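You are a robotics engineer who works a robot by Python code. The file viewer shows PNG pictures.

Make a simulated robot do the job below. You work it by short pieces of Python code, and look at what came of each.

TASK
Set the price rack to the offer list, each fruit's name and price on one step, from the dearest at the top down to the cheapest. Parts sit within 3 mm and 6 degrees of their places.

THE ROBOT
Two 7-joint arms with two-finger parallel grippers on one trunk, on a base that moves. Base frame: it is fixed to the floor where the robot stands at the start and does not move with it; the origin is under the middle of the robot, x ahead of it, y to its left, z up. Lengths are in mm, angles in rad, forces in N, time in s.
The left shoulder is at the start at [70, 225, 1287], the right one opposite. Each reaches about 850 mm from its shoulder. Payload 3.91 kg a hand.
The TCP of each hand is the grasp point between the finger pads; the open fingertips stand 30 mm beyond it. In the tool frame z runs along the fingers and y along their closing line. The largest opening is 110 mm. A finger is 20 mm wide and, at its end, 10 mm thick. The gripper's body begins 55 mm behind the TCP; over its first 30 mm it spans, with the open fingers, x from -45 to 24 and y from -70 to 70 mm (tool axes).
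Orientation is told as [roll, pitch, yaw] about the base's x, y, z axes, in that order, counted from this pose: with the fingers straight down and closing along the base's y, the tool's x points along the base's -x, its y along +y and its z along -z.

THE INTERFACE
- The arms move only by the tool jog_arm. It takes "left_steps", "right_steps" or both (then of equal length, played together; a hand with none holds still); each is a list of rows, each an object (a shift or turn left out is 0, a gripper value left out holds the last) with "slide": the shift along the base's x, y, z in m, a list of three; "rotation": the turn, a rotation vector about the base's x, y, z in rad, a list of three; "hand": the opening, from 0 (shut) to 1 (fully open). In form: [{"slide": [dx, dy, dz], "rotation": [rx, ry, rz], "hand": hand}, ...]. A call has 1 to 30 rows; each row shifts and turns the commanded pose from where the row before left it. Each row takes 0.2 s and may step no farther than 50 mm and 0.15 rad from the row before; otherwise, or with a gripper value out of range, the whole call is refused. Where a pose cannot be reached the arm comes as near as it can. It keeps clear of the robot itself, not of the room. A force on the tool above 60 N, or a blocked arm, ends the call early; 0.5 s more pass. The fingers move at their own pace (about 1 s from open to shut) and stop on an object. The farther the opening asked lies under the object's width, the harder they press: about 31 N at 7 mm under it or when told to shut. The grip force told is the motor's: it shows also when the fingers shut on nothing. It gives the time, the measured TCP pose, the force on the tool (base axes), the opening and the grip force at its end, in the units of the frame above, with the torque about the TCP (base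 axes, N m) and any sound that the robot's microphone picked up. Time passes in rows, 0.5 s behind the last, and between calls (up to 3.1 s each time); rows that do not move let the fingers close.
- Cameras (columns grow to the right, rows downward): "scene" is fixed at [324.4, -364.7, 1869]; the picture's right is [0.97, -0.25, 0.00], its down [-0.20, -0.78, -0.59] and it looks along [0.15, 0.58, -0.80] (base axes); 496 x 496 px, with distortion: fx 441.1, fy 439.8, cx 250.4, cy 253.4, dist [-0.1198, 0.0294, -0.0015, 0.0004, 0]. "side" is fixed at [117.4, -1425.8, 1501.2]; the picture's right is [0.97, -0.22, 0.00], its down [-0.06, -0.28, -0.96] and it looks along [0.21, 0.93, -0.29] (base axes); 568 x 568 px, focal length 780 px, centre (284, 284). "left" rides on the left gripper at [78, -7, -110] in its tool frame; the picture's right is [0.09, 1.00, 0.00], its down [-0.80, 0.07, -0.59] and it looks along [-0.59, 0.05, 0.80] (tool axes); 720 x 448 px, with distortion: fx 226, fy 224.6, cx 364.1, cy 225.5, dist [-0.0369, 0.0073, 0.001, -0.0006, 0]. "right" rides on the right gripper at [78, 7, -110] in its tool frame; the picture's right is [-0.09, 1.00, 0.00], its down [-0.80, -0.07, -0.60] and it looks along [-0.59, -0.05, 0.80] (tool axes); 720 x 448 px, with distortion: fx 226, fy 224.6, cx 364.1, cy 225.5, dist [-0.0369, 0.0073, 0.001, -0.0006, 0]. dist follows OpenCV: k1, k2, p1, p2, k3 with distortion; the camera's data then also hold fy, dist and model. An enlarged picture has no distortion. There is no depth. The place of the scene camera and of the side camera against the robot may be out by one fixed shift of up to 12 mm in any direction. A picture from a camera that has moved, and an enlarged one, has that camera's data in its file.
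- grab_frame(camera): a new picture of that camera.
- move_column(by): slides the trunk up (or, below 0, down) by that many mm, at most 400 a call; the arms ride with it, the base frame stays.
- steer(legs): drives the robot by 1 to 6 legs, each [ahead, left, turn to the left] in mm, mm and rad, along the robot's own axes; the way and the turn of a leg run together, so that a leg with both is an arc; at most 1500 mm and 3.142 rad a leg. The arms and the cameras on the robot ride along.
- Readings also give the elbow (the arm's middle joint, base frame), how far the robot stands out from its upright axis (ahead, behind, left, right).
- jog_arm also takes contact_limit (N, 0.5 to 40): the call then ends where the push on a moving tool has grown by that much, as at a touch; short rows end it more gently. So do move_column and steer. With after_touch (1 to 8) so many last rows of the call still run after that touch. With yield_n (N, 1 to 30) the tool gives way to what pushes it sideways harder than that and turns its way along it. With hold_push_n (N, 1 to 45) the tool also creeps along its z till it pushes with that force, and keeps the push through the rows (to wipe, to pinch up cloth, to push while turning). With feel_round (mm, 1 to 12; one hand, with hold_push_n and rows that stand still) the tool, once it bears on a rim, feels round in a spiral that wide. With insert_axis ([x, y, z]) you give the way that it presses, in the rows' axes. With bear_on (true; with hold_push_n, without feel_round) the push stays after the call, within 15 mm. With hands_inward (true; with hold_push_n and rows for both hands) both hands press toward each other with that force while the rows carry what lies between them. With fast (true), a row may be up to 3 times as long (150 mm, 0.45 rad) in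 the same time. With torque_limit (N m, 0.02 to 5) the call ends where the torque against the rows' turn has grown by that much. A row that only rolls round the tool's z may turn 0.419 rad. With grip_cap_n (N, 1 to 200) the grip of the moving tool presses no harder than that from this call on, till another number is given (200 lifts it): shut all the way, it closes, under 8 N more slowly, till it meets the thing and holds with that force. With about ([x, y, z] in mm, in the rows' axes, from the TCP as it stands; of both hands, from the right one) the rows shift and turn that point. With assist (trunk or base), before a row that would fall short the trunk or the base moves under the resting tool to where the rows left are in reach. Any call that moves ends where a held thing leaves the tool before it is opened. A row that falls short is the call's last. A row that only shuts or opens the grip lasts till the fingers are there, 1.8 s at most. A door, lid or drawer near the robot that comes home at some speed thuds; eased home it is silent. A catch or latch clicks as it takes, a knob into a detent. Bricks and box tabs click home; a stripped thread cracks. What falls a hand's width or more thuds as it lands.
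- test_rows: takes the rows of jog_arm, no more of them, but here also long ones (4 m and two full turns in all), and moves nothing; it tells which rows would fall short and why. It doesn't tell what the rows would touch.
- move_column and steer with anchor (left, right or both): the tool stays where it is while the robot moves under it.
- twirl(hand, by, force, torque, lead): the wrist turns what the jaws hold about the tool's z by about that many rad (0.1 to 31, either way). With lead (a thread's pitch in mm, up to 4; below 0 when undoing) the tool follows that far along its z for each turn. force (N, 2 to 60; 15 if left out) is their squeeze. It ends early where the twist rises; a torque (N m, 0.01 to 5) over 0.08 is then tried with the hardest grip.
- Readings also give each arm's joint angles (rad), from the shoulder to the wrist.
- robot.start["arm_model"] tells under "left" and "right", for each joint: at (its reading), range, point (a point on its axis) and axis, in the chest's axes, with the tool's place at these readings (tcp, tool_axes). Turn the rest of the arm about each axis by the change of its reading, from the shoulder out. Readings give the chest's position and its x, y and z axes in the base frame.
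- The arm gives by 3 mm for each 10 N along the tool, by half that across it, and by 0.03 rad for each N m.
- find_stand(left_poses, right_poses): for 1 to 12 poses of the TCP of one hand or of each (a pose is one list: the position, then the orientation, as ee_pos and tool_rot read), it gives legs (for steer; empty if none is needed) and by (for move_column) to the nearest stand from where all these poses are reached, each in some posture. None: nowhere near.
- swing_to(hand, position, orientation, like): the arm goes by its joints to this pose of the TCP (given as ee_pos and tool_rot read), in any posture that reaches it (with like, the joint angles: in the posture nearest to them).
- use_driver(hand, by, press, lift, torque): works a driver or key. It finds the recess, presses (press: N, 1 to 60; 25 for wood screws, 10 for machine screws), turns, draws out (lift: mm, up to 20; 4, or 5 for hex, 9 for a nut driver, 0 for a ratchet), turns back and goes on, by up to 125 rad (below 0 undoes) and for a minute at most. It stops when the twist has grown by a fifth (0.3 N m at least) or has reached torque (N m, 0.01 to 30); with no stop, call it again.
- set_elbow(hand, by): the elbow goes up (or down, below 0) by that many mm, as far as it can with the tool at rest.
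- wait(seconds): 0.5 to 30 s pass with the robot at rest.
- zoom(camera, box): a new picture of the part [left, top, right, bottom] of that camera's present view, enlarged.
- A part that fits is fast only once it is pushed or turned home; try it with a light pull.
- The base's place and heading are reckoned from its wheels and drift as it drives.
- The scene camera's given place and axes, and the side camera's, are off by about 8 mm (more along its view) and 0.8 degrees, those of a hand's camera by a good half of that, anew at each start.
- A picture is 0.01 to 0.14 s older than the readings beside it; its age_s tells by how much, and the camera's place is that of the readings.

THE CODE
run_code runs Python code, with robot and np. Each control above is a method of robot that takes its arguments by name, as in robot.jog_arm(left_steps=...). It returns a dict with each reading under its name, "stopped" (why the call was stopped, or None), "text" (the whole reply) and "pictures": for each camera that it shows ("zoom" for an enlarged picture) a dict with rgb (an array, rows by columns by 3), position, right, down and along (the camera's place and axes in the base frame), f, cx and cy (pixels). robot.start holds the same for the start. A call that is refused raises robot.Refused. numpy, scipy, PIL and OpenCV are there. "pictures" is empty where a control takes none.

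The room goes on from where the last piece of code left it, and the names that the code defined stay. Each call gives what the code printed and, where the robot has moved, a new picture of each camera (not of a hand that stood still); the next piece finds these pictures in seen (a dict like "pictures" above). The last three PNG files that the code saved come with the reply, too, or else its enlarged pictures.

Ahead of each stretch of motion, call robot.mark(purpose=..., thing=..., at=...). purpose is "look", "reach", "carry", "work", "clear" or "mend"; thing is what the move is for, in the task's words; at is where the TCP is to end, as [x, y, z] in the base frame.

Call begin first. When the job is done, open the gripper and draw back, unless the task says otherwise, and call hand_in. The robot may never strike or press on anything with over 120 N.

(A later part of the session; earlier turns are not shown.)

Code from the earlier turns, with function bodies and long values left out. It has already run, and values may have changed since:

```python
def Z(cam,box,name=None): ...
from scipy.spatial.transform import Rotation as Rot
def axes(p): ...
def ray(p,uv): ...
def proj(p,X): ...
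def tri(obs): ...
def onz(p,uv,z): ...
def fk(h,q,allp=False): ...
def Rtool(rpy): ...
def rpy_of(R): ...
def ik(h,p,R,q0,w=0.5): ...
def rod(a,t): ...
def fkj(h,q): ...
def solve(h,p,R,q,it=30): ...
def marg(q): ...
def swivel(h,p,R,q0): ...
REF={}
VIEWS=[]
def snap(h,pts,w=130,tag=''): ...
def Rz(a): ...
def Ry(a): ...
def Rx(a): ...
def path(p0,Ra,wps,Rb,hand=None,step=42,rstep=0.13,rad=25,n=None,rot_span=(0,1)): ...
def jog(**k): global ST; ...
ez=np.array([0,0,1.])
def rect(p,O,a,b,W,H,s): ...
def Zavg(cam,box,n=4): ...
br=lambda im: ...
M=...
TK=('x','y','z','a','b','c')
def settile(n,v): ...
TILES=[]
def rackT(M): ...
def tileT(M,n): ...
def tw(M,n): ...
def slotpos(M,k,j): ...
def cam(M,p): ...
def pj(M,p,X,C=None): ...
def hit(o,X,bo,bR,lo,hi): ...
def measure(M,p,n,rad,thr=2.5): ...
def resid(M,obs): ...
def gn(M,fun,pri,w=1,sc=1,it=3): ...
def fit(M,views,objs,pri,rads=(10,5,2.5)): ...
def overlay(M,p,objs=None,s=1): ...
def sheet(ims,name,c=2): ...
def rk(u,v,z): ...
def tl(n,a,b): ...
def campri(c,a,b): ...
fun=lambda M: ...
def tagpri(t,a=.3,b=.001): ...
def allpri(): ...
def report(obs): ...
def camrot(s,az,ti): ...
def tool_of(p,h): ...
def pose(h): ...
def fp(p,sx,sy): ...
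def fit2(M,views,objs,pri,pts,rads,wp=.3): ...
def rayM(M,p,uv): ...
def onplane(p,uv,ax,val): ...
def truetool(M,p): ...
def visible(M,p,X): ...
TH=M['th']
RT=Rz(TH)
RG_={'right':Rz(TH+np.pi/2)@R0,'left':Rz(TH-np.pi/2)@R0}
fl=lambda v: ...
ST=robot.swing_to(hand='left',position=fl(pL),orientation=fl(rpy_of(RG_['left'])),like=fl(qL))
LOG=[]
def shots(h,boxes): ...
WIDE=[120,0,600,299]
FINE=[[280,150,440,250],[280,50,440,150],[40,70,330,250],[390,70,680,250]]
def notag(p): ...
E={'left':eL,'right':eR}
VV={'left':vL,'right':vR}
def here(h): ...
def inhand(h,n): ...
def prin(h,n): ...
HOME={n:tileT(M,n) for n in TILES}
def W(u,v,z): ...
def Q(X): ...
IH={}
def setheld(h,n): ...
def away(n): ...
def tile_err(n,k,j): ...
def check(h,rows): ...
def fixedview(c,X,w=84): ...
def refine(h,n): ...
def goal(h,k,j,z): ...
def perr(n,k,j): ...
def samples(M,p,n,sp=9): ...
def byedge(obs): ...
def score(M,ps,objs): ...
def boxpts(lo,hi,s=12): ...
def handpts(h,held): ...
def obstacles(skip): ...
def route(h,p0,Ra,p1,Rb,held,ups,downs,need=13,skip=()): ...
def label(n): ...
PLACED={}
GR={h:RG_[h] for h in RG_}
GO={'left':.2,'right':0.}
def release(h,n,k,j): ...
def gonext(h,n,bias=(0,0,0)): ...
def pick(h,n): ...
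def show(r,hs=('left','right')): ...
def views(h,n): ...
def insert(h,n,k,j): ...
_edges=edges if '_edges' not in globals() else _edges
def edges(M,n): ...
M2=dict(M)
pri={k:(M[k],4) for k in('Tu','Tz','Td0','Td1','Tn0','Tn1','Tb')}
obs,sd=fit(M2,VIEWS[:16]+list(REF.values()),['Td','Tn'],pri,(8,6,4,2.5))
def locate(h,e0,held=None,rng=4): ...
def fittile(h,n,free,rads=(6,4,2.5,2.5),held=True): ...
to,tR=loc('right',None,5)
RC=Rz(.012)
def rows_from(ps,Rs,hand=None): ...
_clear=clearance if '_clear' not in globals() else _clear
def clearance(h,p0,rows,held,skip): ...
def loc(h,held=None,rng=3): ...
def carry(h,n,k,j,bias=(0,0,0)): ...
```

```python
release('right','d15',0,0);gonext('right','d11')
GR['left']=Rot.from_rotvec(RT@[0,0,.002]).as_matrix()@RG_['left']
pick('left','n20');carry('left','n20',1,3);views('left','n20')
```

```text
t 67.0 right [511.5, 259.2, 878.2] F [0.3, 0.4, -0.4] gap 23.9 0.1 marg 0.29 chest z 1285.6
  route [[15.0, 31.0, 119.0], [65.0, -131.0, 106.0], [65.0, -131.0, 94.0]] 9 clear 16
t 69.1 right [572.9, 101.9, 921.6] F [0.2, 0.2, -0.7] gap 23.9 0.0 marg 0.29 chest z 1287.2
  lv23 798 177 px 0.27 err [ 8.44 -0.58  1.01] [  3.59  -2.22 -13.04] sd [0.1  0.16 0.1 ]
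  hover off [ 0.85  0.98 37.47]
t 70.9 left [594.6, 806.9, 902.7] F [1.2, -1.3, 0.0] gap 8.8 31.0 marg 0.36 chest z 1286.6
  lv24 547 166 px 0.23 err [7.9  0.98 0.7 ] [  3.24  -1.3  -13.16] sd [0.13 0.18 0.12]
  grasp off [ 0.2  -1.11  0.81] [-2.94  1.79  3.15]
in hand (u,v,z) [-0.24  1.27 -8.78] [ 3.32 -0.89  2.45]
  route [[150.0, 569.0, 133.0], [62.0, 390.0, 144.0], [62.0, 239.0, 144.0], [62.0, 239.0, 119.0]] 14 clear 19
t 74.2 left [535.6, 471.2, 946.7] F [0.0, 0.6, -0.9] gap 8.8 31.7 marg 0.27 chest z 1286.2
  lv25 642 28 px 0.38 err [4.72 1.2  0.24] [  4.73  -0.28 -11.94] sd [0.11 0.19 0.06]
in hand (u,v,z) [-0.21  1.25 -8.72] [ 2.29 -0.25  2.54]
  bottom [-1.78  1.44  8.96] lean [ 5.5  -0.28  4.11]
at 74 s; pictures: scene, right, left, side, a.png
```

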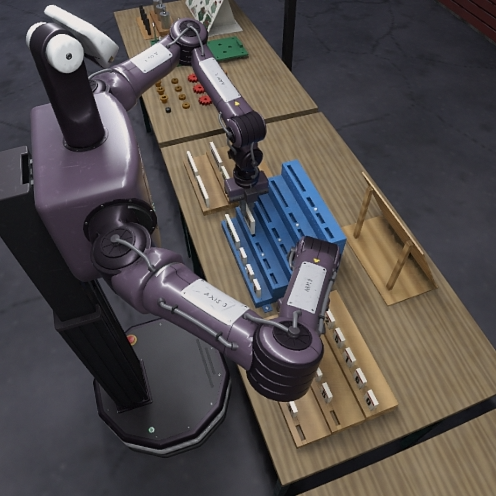

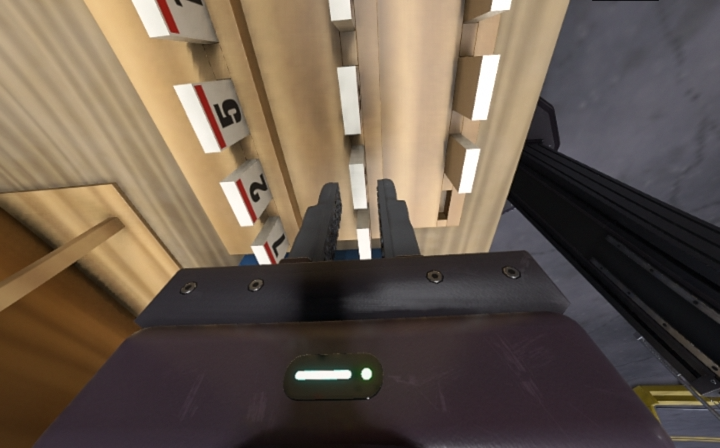

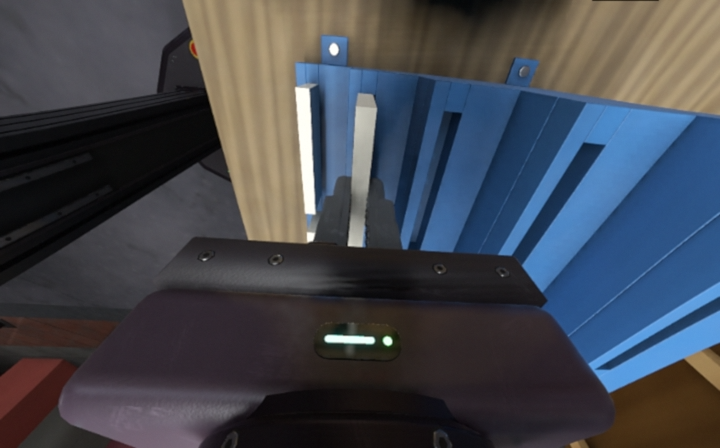

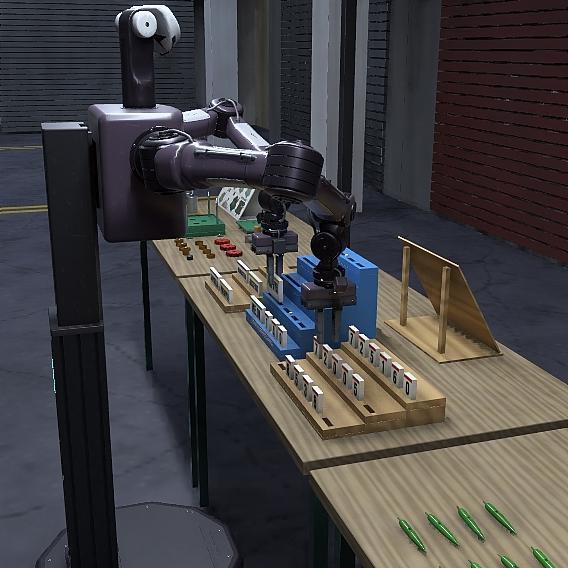

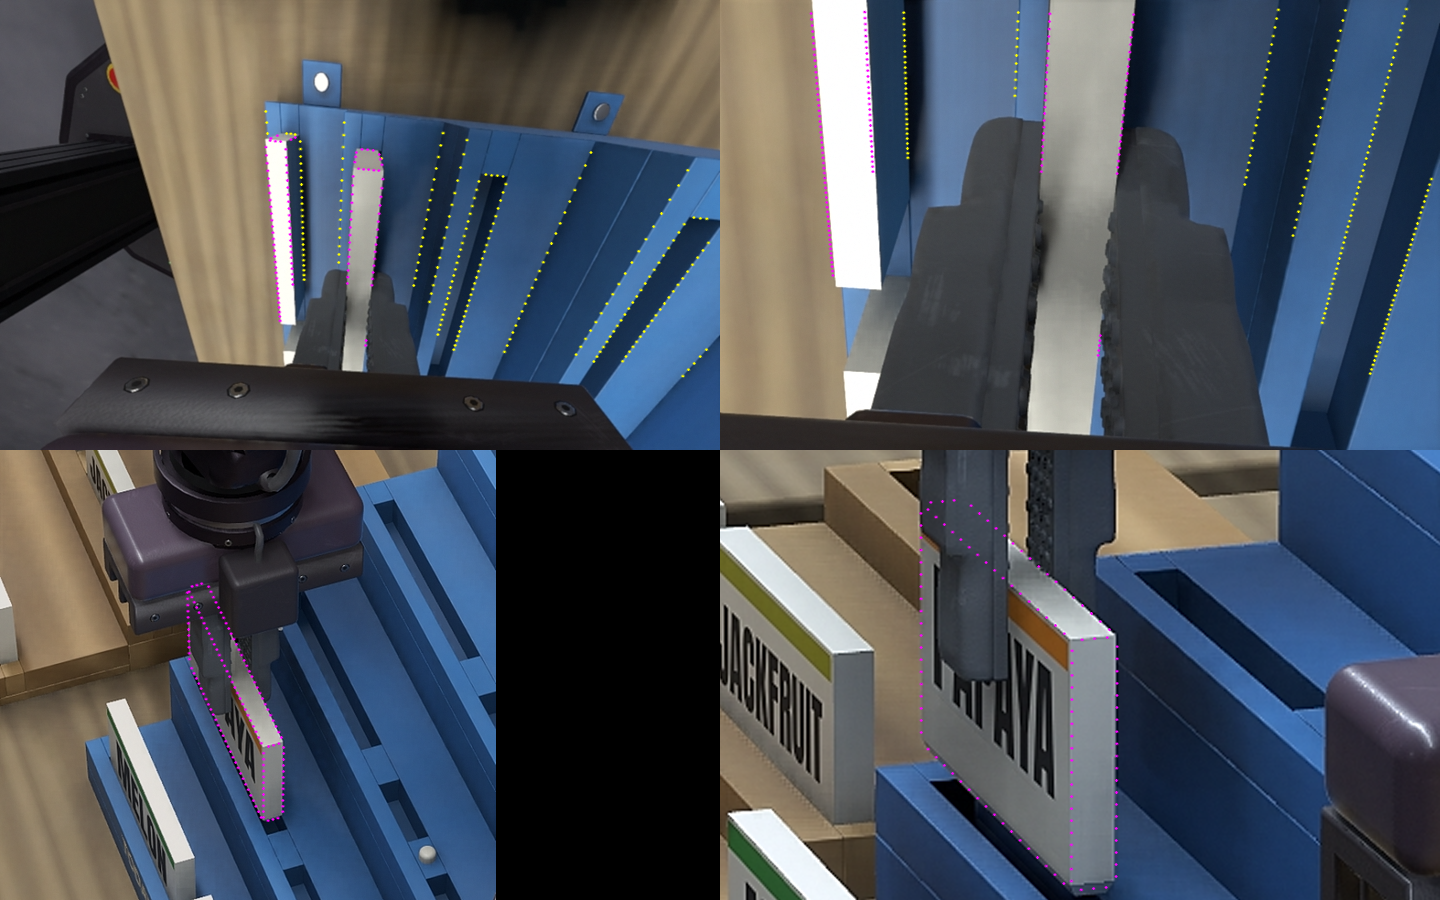

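```python
def withfixed(h,n,k,j,cams=('scene','side')):
    X=tileT(M,n)[0]-ez*30;fs=[fixedview(c,X,84 if c=='scene' else 96) for c in cams]
    for v in fs:v['held']=n
    fit(M,VV[h][2:3]+fs,[n],{n+a:(M[n+a],s) for a,s in zip(TK,[.3,.3,.2,.003,.003,.005])},(2.5,2));IH[h]=inhand(h,n);perr(n,k,j)
withfixed('left','n20',1,3);insert('left','n20',1,3)
release('left','n20',1,3);gonext('left','n01')
pick('right','d11');carry('right','d11',1,2);insert('right','d11',1,2);views('right','d11')
```

```text
bottom [-1.95  1.44  9.1 ] lean [5.11 0.32 1.2 ]
t 76.5 left [537.9, 469.9, 925.2] F [-0.5, 1.5, -0.8] gap 8.8 31.3 marg 0.30 chest z 1286.1
  > stopped in row 9 (left hand): the force on the tool changed by as much as was asked; the commanded pose now li
  lv26 592 37 px 0.45 err [3.8  1.5  1.09] [  4.85  -0.1  -12.42] sd [0.09 0.15 0.05]
  bottom [  0.37  -0.35 -13.36] lean [-0.22  4.35  1.15]
t 78.2 left [538.3, 470.7, 924.0] F [0.0, -0.8, 0.0] gap 24.3 0.2 marg 0.31 chest z 1286.1
  route [[63.0, 238.0, 151.0], [-20.0, 440.0, 91.0], [-20.0, 440.0, 79.0]] 10 clear 14
t 80.7 left [440.2, 664.5, 907.1] F [-0.2, 0.0, -0.1] gap 24.3 0.1 marg 0.31 chest z 1286.9
  rv27 1506 130 px 0.24 err [0.16 0.16 0.89] [ 0.01  1.96 -1.17] sd [0.09 0.1  0.05]
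  hover off [-0.37 -1.53 36.18]
t 82.9 right [575.7, 102.2, 886.1] F [0.3, 0.0, 1.4] gap 9.1 31.1 marg 0.37 chest z 1286.9
  rv28 1455 69 px 0.24 err [-1.15 -0.58 -0.43] [-1.46  2.95 -0.07] sd [0.07 0.1  0.04]
  grasp off [-0.34  0.61 -0.23] [0.69 2.18 3.17]
in hand (u,v,z) [-0.1  -0.73 -7.73] [ -0.35  -7.04 -14.85]
  route [[65.0, -131.0, 137.0], [62.0, 144.0, 163.0], [62.0, 144.0, 118.0]] 13 clear 16
t 86.5 right [546.6, 374.8, 945.9] F [0.1, 1.3, 0.1] gap 9.1 30.7 marg 0.28 chest z 1286.5
  rv29 1171 104 px 0.35 err [2.31 1.27 0.16] [0.19 2.48 1.01] sd [0.08 0.12 0.04]
in hand (u,v,z) [-0.07 -0.74 -7.68] [  0.78  -5.32 -12.96]
  bottom [-0.48  0.06  8.6 ] lean [ 0.88  2.   -0.16]
t 88.7 right [545.7, 377.6, 924.6] F [0.4, -0.1, 0.0] gap 9.1 30.7 marg 0.30 chest z 1286.4
  > stopped in row 9 (right hand): the force on the tool changed by as much as was asked; the commanded pose now l
  rv30 1038 94 px 0.39 err [ 3.16  0.28 -0.16] [-0.74  1.8   0.6 ] sd [0.07 0.12 0.04]
  bottom [  0.3    0.02 -13.36] lean [-4.47 -3.27  0.04]
at 89 s; pictures: scene, right, left, side, a.png
```

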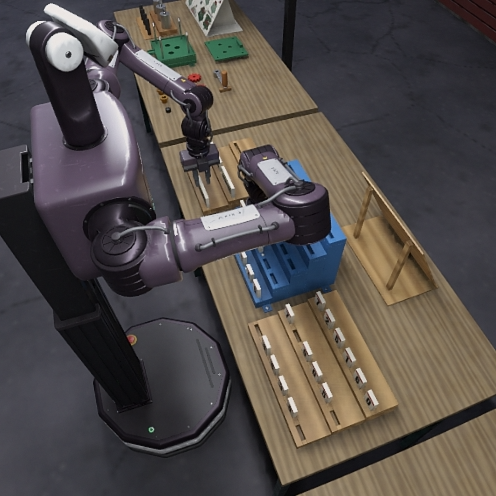

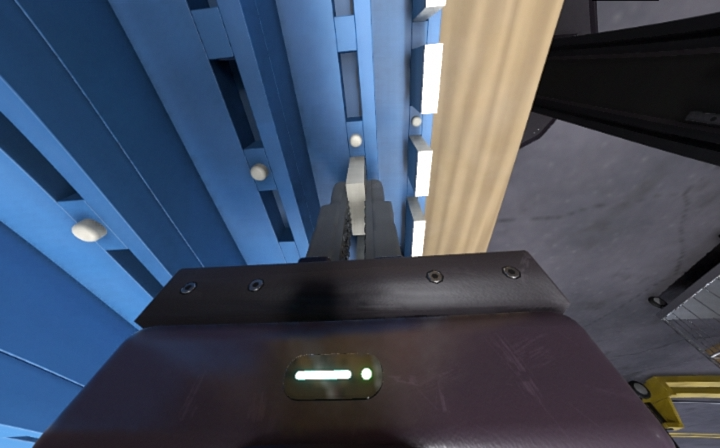

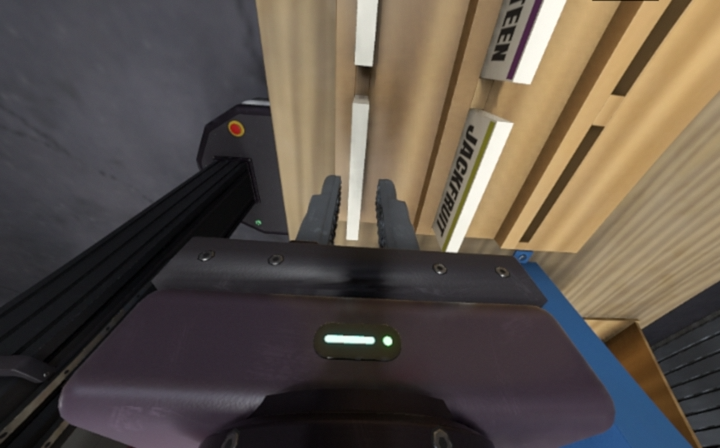

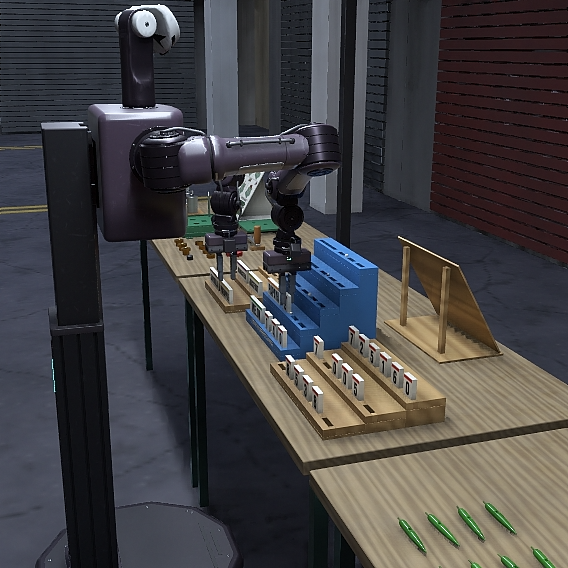

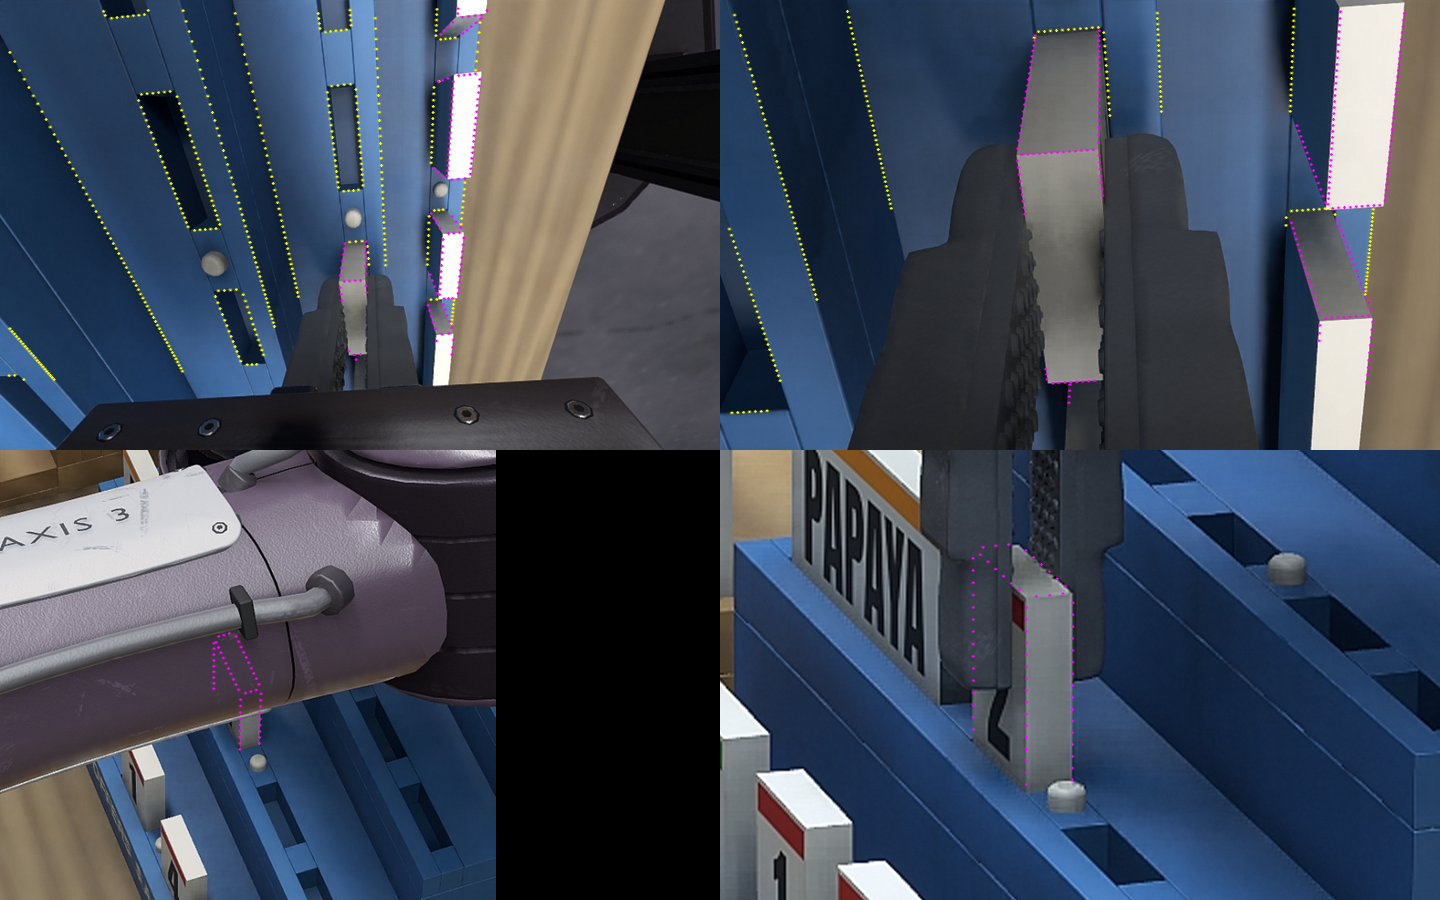

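```python
def digit(n,k,j):
    print('==',label(n),n,k,j);pick('right',n);carry('right',n,k,j);insert('right',n,k,j);release('right',n,k,j)
def rackpic():
    sheet([Z('side',[232,205,392,365])['rgb'],Z('scene',[205,135,375,305])['rgb']],'a.png')
release('right','d11',1,2);gonext('right','d04');digit('d04',1,1);gonext('right','d13');digit('d13',1,0);gonext('right','d03');rackpic()
```

```text
t 89.6 right [546.4, 375.0, 924.6] F [0.1, 0.1, -0.8] gap 24.1 0.0 marg 0.30 chest z 1286.5
  route [[62.0, 144.0, 150.0], [-20.0, -299.0, 91.0], [-20.0, -299.0, 79.0]] 17 clear 15
t 93.4 right [505.3, -75.1, 908.9] F [0.1, 0.1, 0.3] gap 24.1 0.1 marg 0.25 chest z 1284.9
== price digit 8 d04 1 1
  rv31 679 134 px 0.20 err [-2.93  1.3   0.44] [-0.38  2.85  0.09] sd [0.11 0.16 0.09]
  hover off [ 0.21 -2.54 36.88]
t 95.8 right [507.1, -70.5, 871.0] F [-1.9, -2.6, 2.5] gap 9.1 31.3 marg 0.32 chest z 1285.4
  rv32 334 44 px 0.14 err [-1.92  0.32 -0.1 ] [ 0.89  2.3  -0.68] sd [0.15 0.22 0.12]
  grasp off [0.47 1.55 0.23] [ 1.14  0.97 -2.39]
in hand (u,v,z) [-0.01 -0.9  -8.18] [ -1.14  -0.52 -11.93]
  route [[-20.0, -298.0, 123.0], [62.0, 84.0, 163.0], [62.0, 84.0, 118.0]] 17 clear 15
t 100.2 right [551.7, 315.4, 948.2] F [-0.6, 0.4, 0.0] gap 9.1 30.7 marg 0.28 chest z 1285.6
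  rv33 878 147 px 0.31 err [ 1.36  0.71 -0.27] [ 1.53  2.42 -1.66] sd [0.08 0.13 0.05]
in hand (u,v,z) [-0.02 -0.9  -8.11] [ -2.06  -0.97 -11.2 ]
  bottom [-0.01 -0.55  9.7 ] lean [-1.84 -3.25  5.43]
t 102.3 right [551.6, 316.2, 924.4] F [0.1, -0.5, -0.1] gap 9.1 30.9 marg 0.32 chest z 1285.3
  > stopped in row 8 (right hand): the force on the tool changed by as much as was asked; the commanded pose now l
  rv34 777 148 px 0.33 err [ 2.49  0.23 -0.69] [2.88 1.17 0.59] sd [0.08 0.13 0.05]
  bottom [ -0.33   0.36 -13.42] lean [-5.49 -3.11 -3.64]
t 103.1 right [552.6, 318.4, 924.0] F [-1.0, 1.1, -0.4] gap 24.0 0.0 marg 0.32 chest z 1285.4
  route [[62.0, 85.0, 150.0], [65.0, -243.0, 106.0], [65.0, -243.0, 94.0]] 13 clear 16
t 106.7 right [587.3, -10.7, 923.6] F [0.2, 0.4, 0.2] gap 24.0 0.1 marg 0.29 chest z 1284.5
== price digit 0 d13 1 0
  rv35 924 90 px 0.22 err [-2.26  0.15  0.19] [-0.12  1.34 -0.38] sd [0.1  0.14 0.07]
  hover off [ 0.63 -0.54 37.27]
t 108.6 right [584.8, -9.6, 885.6] F [0.3, 0.1, -0.1] gap 9.2 31.1 marg 0.37 chest z 1285.3
  rv36 805 55 px 0.18 err [-0.88  0.07 -0.64] [ 0.16  2.57 -1.7 ] sd [0.06 0.1  0.05]
  grasp off [-0.28  0.54 -0.65] [ 1.72  1.69 -1.08]
in hand (u,v,z) [-0.06  0.03 -7.29] [ -1.34  -7.75 -11.54]
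  route [[65.0, -243.0, 157.0], [62.0, 31.0, 142.0], [62.0, 31.0, 117.0]] 13 clear 17
t 112.3 right [556.6, 262.7, 945.2] F [0.7, -0.3, 0.4] gap 9.2 31.3 marg 0.28 chest z 1285.1
  rv37 567 208 px 0.30 err [0.7  1.92 0.92] [ 0.54  2.02 -0.97] sd [0.11 0.14 0.06]
in hand (u,v,z) [-0.02  0.06 -7.24] [  2.4   -3.92 -10.12]
  bottom [ 0.06 -0.45  8.29] lean [-0.21  4.63  5.87]
t 114.7 right [556.7, 264.1, 923.9] F [0.5, 0.1, -0.6] gap 9.2 31.1 marg 0.31 chest z 1285.1
  > stopped in row 9 (right hand): the force on the tool changed by as much as was asked; the commanded pose now l
  rv38 509 210 px 0.30 err [ 0.79 -0.67  0.21] [-0.74  3.43 -1.33] sd [0.11 0.15 0.06]
  bottom [ -0.38  -0.22 -13.54] lean [-0.51 -1.17 -2.  ]
t 115.4 right [556.4, 263.6, 923.2] F [0.5, -0.2, -0.6] gap 24.0 0.0 marg 0.31 chest z 1285.1
  route [[62.0, 31.0, 149.0], [-20.0, -243.0, 91.0], [-20.0, -243.0, 79.0]] 12 clear 14
t 119.0 right [502.7, -15.5, 906.7] F [1.0, -1.1, 0.5] gap 24.0 0.1 marg 0.28 chest z 1285.1
at 119 s; pictures: scene, right, side, a.png
```

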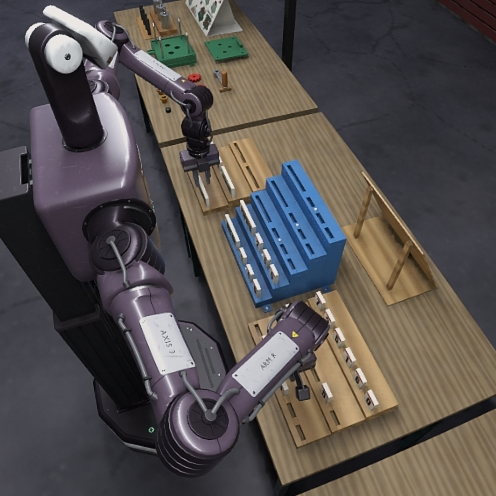

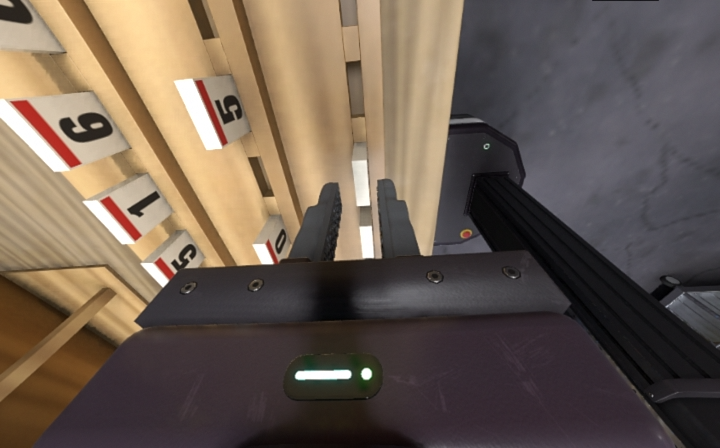

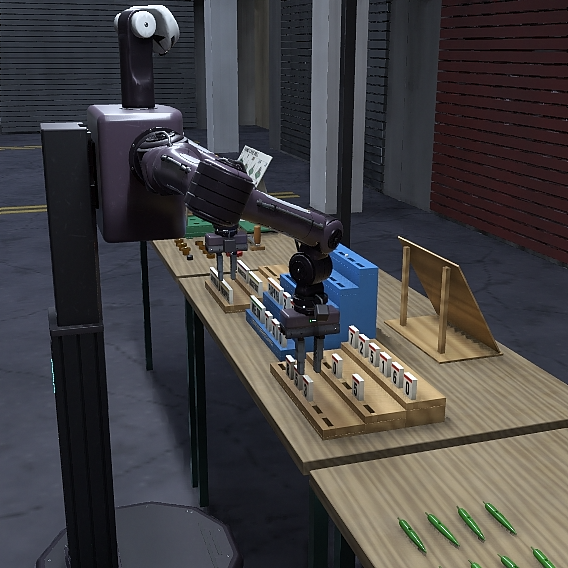

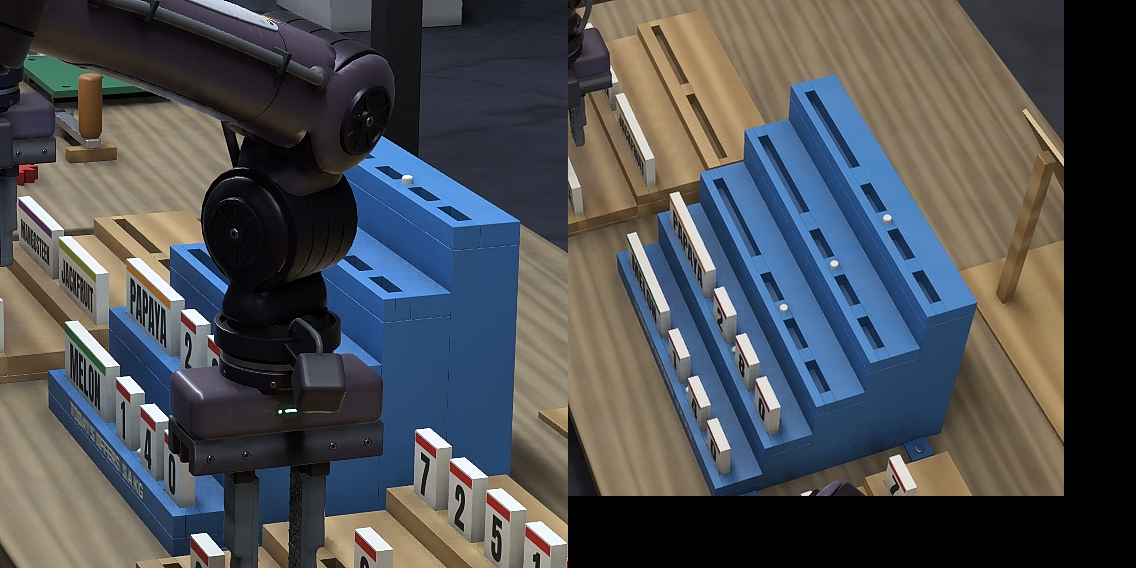

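```python
def name(n,k):
    print('==',label(n),k);pick('left',n);carry('left',n,k,3,(1,-.7,0));withfixed('left',n,k,3,('scene',));views('left',n);insert('left',n,k,3);release('left',n,k,3)
GR['right']=Rot.from_rotvec(RT@[0,.004,.0105]).as_matrix()@RG_['right']
name('n01',2);gonext('left','n00')
```

```text
== name PINEAPPLE 2
  lv39 1076 57 px 0.30 err [6.77 2.29 1.3 ] [  2.59  -0.14 -14.01] sd [0.09 0.12 0.1 ]
  hover off [ 2.38  1.12 36.07]
t 120.8 left [437.6, 664.0, 870.3] F [-0.2, -0.4, 0.1] gap 9.2 31.1 marg 0.33 chest z 1285.1
  lv40 930 31 px 0.45 err [6.56 2.01 0.37] [  0.45  -0.08 -14.73] sd [0.07 0.13 0.06]
  grasp off [0.24 0.59 0.66] [-2.46  3.31  2.12]
in hand (u,v,z) [-0.19 -0.52 -8.64] [ 2.65  4.49 -3.12]
  route [[-20.0, 441.0, 143.0], [111.0, 240.0, 189.0], [111.0, 240.0, 164.0]] 13 clear 14
t 123.8 left [586.4, 476.2, 991.3] F [0.6, 0.4, -0.5] gap 9.2 31.0 marg 0.27 chest z 1285.5
  lv41 809 48 px 0.31 err [ 4.16  1.14 -0.5 ] [  2.68   0.42 -12.79] sd [0.08 0.13 0.05]
in hand (u,v,z) [-0.22 -0.58 -8.56] [-1.35  3.03 -1.25]
  bottom [ 1.2  -1.55  7.03] lean [-1.1  -1.21 -4.27]
  bottom [ 1.12 -1.54  7.27] lean [-1.67 -1.55 -6.08]
t 126.0 left [583.8, 476.8, 970.0] F [-0.6, 2.6, 0.6] gap 9.2 30.8 marg 0.30 chest z 1285.5
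  > stopped in row 9 (left hand): the force on the tool changed by as much as was asked; the commanded pose now li
  lv42 613 46 px 0.35 err [ 5.22 -0.7   0.62] [  1.3   -1.32 -12.1 ] sd [0.08 0.11 0.05]
  bottom [ -0.06  -0.38 -13.41] lean [ 2.06 -1.14  4.8 ]
t 126.9 left [583.6, 476.3, 970.0] F [0.4, -0.2, -0.9] gap 24.0 0.0 marg 0.30 chest z 1286.6
  route [[110.0, 240.0, 196.0], [-20.0, 570.0, 109.0], [-20.0, 570.0, 79.0]] 15 clear 14
t 130.4 left [423.2, 792.3, 908.1] F [-0.3, -0.3, 0.0] gap 24.0 0.0 marg 0.26 chest z 1286.8
at 130 s; pictures: scene, left, side, a.png
```

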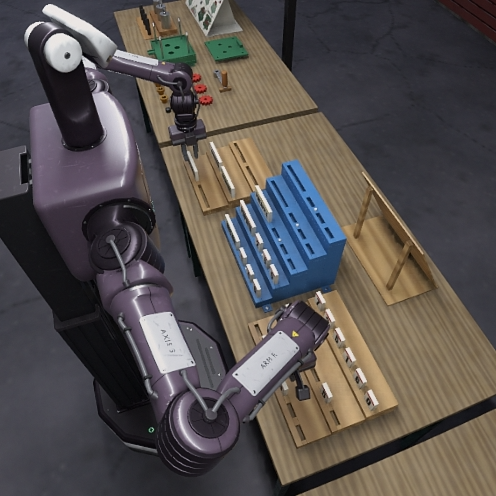

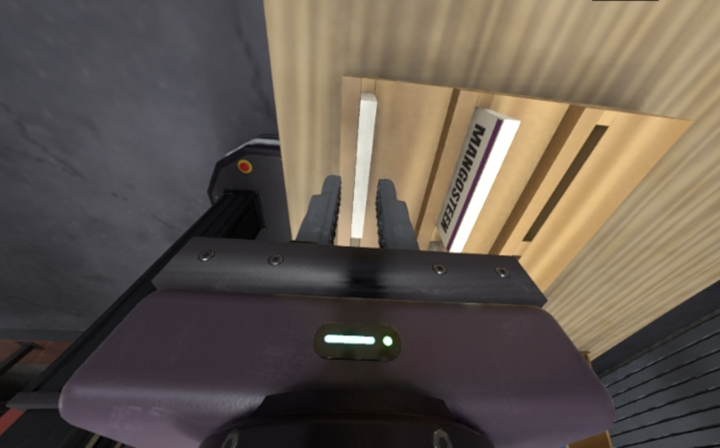

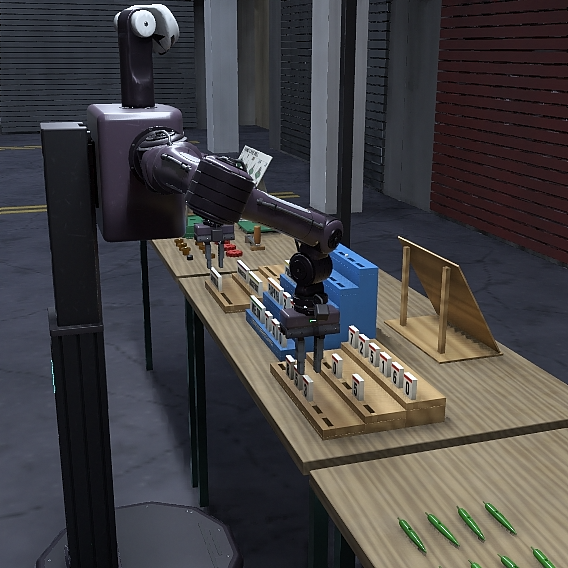

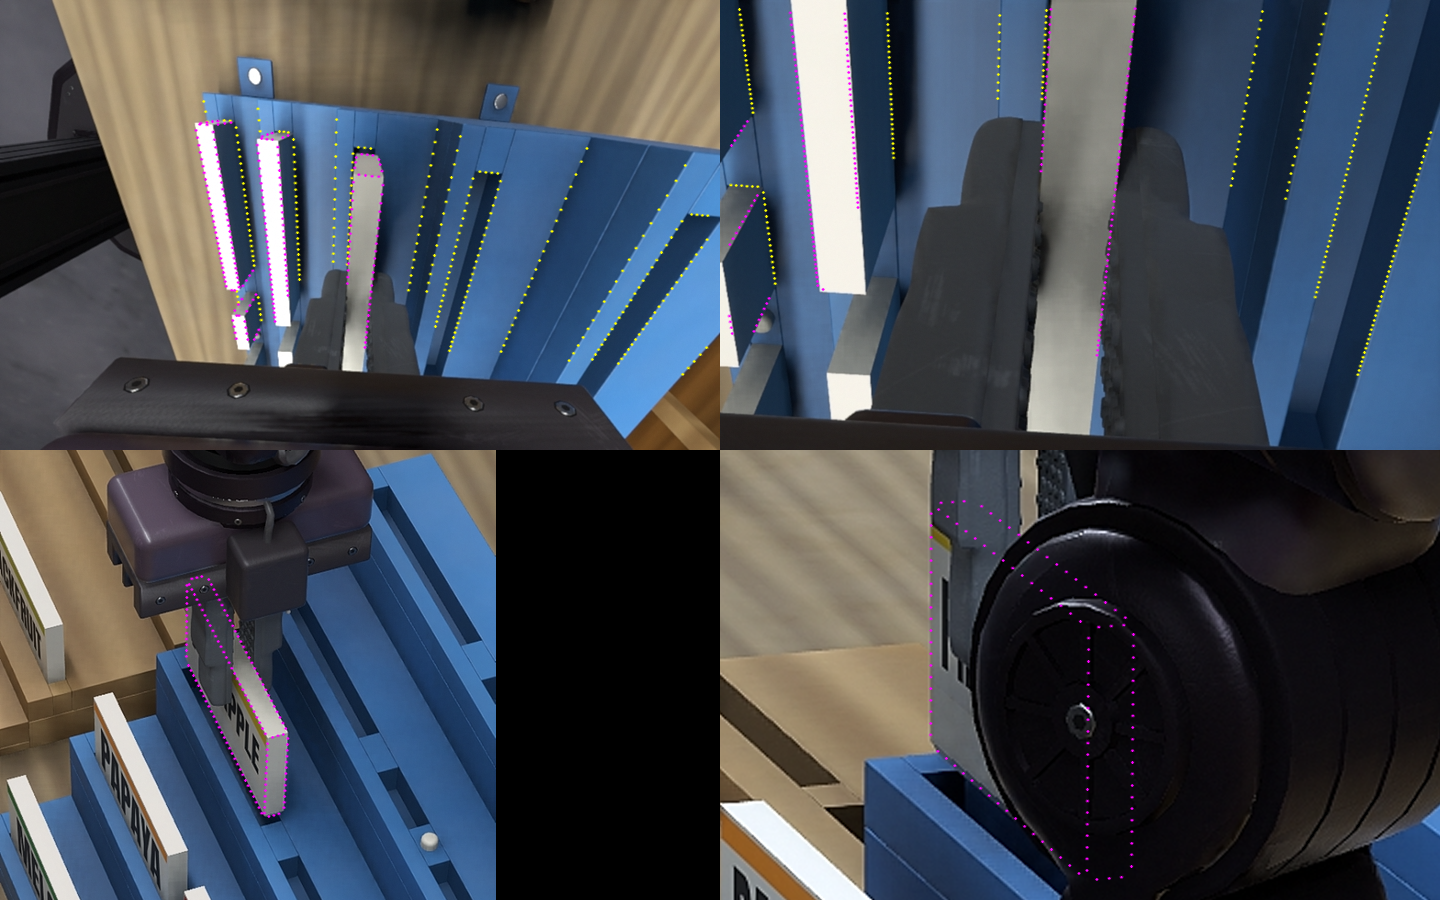

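```python
digit('d03',2,2);gonext('right','d23');digit('d23',2,1);gonext('right','d14');digit('d14',2,0);rackpic();gonext('right','d02')
```

```text
== price digit 3 d03 2 2
  rv43 721 57 px 0.17 err [-0.91  0.71 -0.11] [1.62 2.18 0.04] sd [0.1  0.16 0.09]
  hover off [ 1.88  0.66 36.1 ]
t 132.3 right [500.1, -16.2, 871.3] F [0.7, -0.5, 0.5] gap 8.9 30.5 marg 0.41 chest z 1285.1
  rv44 437 14 px 0.16 err [-1.53  0.8  -0.69] [ 1.34 -0.17 -0.98] sd [0.15 0.15 0.08]
  grasp off [-0.41  0.99 -0.52] [ 2.76  1.29 -0.98]
in hand (u,v,z) [-0.05 -0.8  -7.43] [ -2.24  -4.51 -12.12]
  route [[-20.0, -242.0, 122.0], [110.0, 144.0, 207.0], [110.0, 144.0, 162.0]] 17 clear 17
t 136.9 right [593.8, 378.5, 990.9] F [0.8, -0.3, -1.0] gap 8.9 31.1 marg 0.28 chest z 1285.1
  rv45 1293 113 px 0.38 err [ 2.9   0.34 -0.24] [-0.08  2.86  0.63] sd [0.07 0.11 0.04]
in hand (u,v,z) [-0.03 -0.77 -7.33] [ -0.5   -3.46 -11.86]
  bottom [-0.43 -0.94  8.82] lean [ 0.35  2.43 -1.63]
t 139.2 right [594.0, 379.7, 968.3] F [0.6, 0.1, -1.1] gap 8.9 31.1 marg 0.31 chest z 1285.0
  > stopped in row 9 (right hand): the force on the tool changed by as much as was asked; the commanded pose now l
  rv46 1132 107 px 0.42 err [ 2.45  1.07 -0.51] [ 0.45  2.99 -0.12] sd [0.07 0.11 0.04]
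  bottom [ -0.42  -0.4  -13.55] lean [-0.88  2.4  -2.05]
t 139.7 right [593.5, 378.6, 970.1] F [0.1, 0.7, 0.0] gap 23.9 0.0 marg 0.31 chest z 1285.1
  route [[110.0, 144.0, 194.0], [120.0, -45.0, 184.0], [150.0, -243.0, 121.0], [150.0, -243.0, 109.0]] 15 clear 15
t 143.6 right [672.4, -0.5, 938.2] F [0.3, 0.1, -0.2] gap 23.9 0.0 marg 0.32 chest z 1286.3
== price digit 1 d23 2 1
  rv47 750 65 px 0.23 err [-1.86 -1.62  1.21] [ 0.97  2.69 -1.15] sd [0.08 0.15 0.09]
  hover off [ 1.19  0.31 36.77]
t 145.4 right [670.9, -2.5, 901.5] F [0.3, -0.6, -0.4] gap 9.0 31.4 marg 0.37 chest z 1284.8
  rv48 591 33 px 0.22 err [-1.65 -0.87  0.38] [ 0.87  2.73 -0.77] sd [0.07 0.13 0.08]
  grasp off [-0.27 -0.09 -0.14] [ 0.19  3.93 -0.8 ]
in hand (u,v,z) [-0.06  0.3  -7.82] [  0.42  -9.79 -11.33]
  route [[150.0, -243.0, 152.0], [110.0, 83.0, 208.0], [110.0, 83.0, 163.0]] 15 clear 17
t 149.6 right [599.7, 318.5, 991.6] F [-0.5, 0.8, 0.2] gap 9.0 30.8 marg 0.30 chest z 1283.6
  rv49 1023 170 px 0.36 err [ 2.67  0.11 -0.36] [-1.01  3.93 -0.63] sd [0.07 0.1  0.04]
in hand (u,v,z) [-0.04  0.35 -7.79] [  3.73  -5.57 -11.18]
  bottom [-0.61 -0.34  9.04] lean [ 3.49  3.45 -1.8 ]
t 152.0 right [600.1, 320.8, 969.8] F [1.2, -0.5, -0.5] gap 9.0 31.2 marg 0.33 chest z 1283.5
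  > stopped in row 9 (right hand): the force on the tool changed by as much as was asked; the commanded pose now l
  rv50 858 167 px 0.34 err [ 1.82 -0.16  0.44] [ 1.02  3.35 -0.32] sd [0.07 0.11 0.04]
  bottom [ -0.35   0.51 -13.53] lean [-2.06 -3.21 -1.68]
t 152.9 right [598.2, 319.2, 968.1] F [0.2, 0.7, -0.3] gap 24.2 0.0 marg 0.33 chest z 1283.6
  route [[110.0, 83.0, 195.0], [65.0, -299.0, 106.0], [65.0, -299.0, 94.0]] 15 clear 15
t 156.8 right [591.2, -63.7, 922.3] F [0.0, 0.0, 0.0] gap 24.2 0.1 marg 0.26 chest z 1285.0
== price digit 5 d14 2 0
  rv51 579 95 px 0.20 err [-2.25  0.16 -0.49] [1.12 3.16 0.69] sd [0.14 0.2  0.09]
  hover off [ 0.72  0.68 36.21]
t 158.7 right [590.3, -65.4, 885.7] F [-0.1, 0.4, -0.3] gap 9.0 30.9 marg 0.37 chest z 1283.8
  rv52 505 79 px 0.17 err [-2.15  0.01  0.14] [0.15 2.55 1.07] sd [0.12 0.16 0.07]
  grasp off [-0.65 -0.31 -0.02] [-1.71 -2.51 -0.62]
in hand (u,v,z) [-0.1   0.48 -7.93] [  2.08  -8.5  -10.26]
  route [[64.0, -299.0, 117.0], [110.0, 31.0, 188.0], [110.0, 31.0, 163.0]] 14 clear 17
t 162.5 right [604.7, 267.5, 991.6] F [0.0, 0.3, -0.8] gap 9.0 30.6 marg 0.26 chest z 1285.6
  rv53 671 250 px 0.38 err [ 2.19 -0.1  -0.31] [-0.29  2.66 -0.21] sd [0.1  0.12 0.06]
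in hand (u,v,z) [-0.04  0.56 -7.93] [  5.98  -5.55 -10.86]
  bottom [-1.02  0.11  8.58] lean [ 2.29  4.44 -0.54]
t 164.8 right [603.8, 267.0, 969.0] F [0.2, 0.1, 0.4] gap 9.0 30.5 marg 0.28 chest z 1285.6
  > stopped in row 9 (right hand): the force on the tool changed by as much as was asked; the commanded pose now l
  rv54 609 251 px 0.34 err [1.68 0.11 1.48] [0.42 1.18 0.34] sd [0.11 0.12 0.07]
  bottom [ -0.34  -0.35 -13.28] lean [ 1.33  1.41 -1.7 ]
t 165.6 right [604.7, 267.4, 970.4] F [-0.1, 0.2, -0.5] gap 24.1 0.1 marg 0.28 chest z 1285.6
  route [[110.0, 30.0, 195.0], [-20.0, -187.0, 109.0], [-20.0, -187.0, 79.0]] 12 clear 14
t 169.1 right [496.5, 39.8, 908.2] F [-0.2, 0.2, -0.3] gap 24.1 0.0 marg 0.29 chest z 1287.0
at 169 s; pictures: scene, right, side, a.png
```

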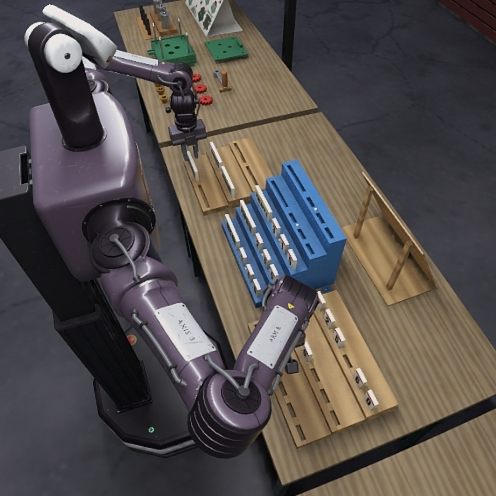

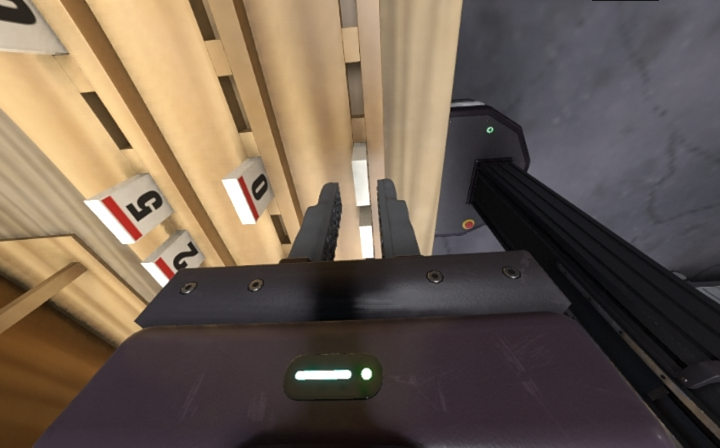

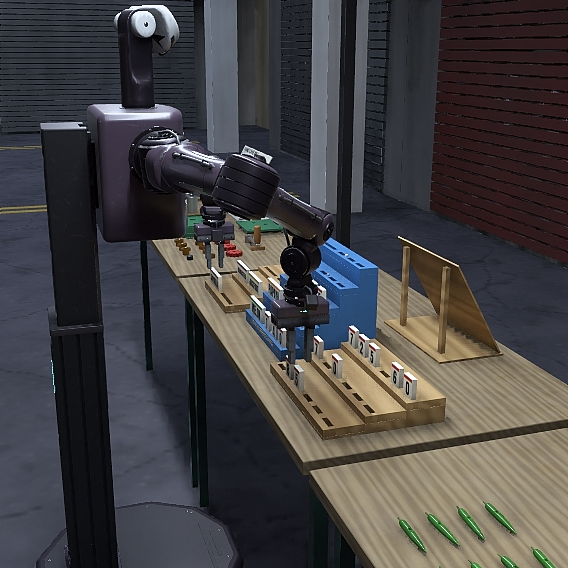

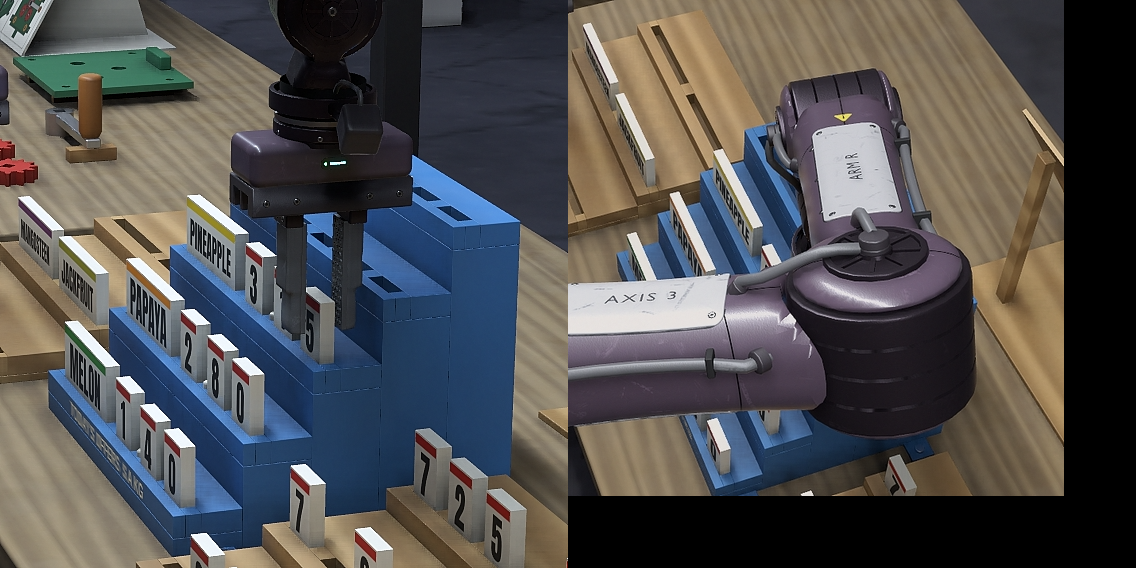

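```python
GO['right']=.3
name('n00',3);gonext('left','n10');digit('d02',3,2);rackpic();gonext('right','d21')
```

```text
== name SAPODILLA 3
  lv55 647 162 px 0.28 err [ 8.7   1.96 -0.49] [  2.26   0.34 -12.48] sd [0.12 0.19 0.15]
  hover off [-1.48  0.83 36.48]
t 171.5 left [424.5, 792.6, 870.7] F [-0.4, 1.4, -0.2] gap 9.0 30.9 marg 0.38 chest z 1287.0
  lv56 412 157 px 0.36 err [8.09 1.39 0.49] [  1.15   1.4  -13.25] sd [0.11 0.18 0.1 ]
  grasp off [-0.01  0.01  0.09] [3.4 0.3 2.7]
in hand (u,v,z) [-0.19 -0.53 -8.05] [-2.6   2.98 -3.07]
  route [[-20.0, 570.0, 102.0], [118.0, 390.0, 223.0], [159.0, 240.0, 233.0], [159.0, 240.0, 208.0]] 16 clear 18
t 175.7 left [634.7, 478.8, 1036.6] F [0.5, 0.4, 0.2] gap 9.0 30.9 marg 0.25 chest z 1286.4
  lv57 743 44 px 0.23 err [ 4.34 -0.92  0.89] [  1.38  -0.2  -13.46] sd [0.13 0.15 0.12]
in hand (u,v,z) [-0.22 -0.58 -7.96] [-2.96  2.08 -0.48]
  bottom [ 1.92 -2.57  8.89] lean [-0.15  1.34  4.71]
  bottom [ 1.88 -2.55  9.06] lean [-0.34  0.67  3.34]
t 178.1 left [632.7, 481.7, 1013.7] F [-0.6, -0.5, 0.2] gap 9.0 31.7 marg 0.28 chest z 1286.3
  > stopped in row 9 (left hand): the force on the tool changed by as much as was asked; the commanded pose now li
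  lv58 581 47 px 0.31 err [4.25 0.12 1.53] [  2.77   0.56 -11.31] sd [0.12 0.14 0.09]
  bottom [  0.37   0.46 -13.17] lean [-2.83 -1.6  -0.74]
t 179.6 left [632.7, 481.2, 1013.6] F [0.4, -1.1, -0.1] gap 24.2 0.1 marg 0.28 chest z 1286.4
  route [[158.0, 241.0, 255.0], [65.0, 570.0, 106.0], [65.0, 570.0, 94.0]] 15 clear 16
t 183.5 left [508.1, 802.0, 922.8] F [0.6, -0.1, 0.4] gap 24.2 0.0 marg 0.27 chest z 1285.7
== price digit 5 d02 3 2
  rv59 786 44 px 0.25 err [-0.06  0.5  -1.47] [ 1.23  2.57 -1.22] sd [0.11 0.21 0.14]
  hover off [ 0.98  0.28 37.39]
t 185.4 right [496.8, 39.1, 871.2] F [0.4, -0.2, -1.0] gap 8.8 30.5 marg 0.38 chest z 1285.7
  rv60 627 7 px 0.19 err [-0.88  0.37  0.34] [-0.54  2.03 -1.49] sd [0.15 0.23 0.13]
Traceback (most recent call last):
  File "code43", line 3, in digit
    print('==',label(n),n,k,j);pick('right',n);carry('right',n,k,j);insert('right',n,k,j);release('right',n,k,j)
                               ~~~~^^^^^^^^^^^
  File "code35", line 53, in pick
    IH[h]=(GR[h].T@(tileT(M,n)[0]-tg),GR[h].T@RT);to,tR=loc(h,n,3);print('  grasp off',RT.T@(to-tg),Rot.from_matrix(RT.T@tR@GR[h].T@RT).as_rotvec()*1000)
                                                        ~~~^^^^^^^
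  File "code39", line 11, in loc
    E[h],VV[h]=locate(h,e,held,max(rng,4));LOG.append((h,p,E[h]));return here(h)
               ~~~~~~^^^^^^^^^^^^^^^^^^^^^
  File "code38", line 30, in locate
    if np.median(r)>.6 or len(r)<100 or nx<8:raise RuntimeError('poor fit')
                                             ^^^^^^^^^^^^^^^^^^^^^^^^^^^^^^
RuntimeError: poor fit
at 185 s; pictures: scene, right, left, side, a.png
```

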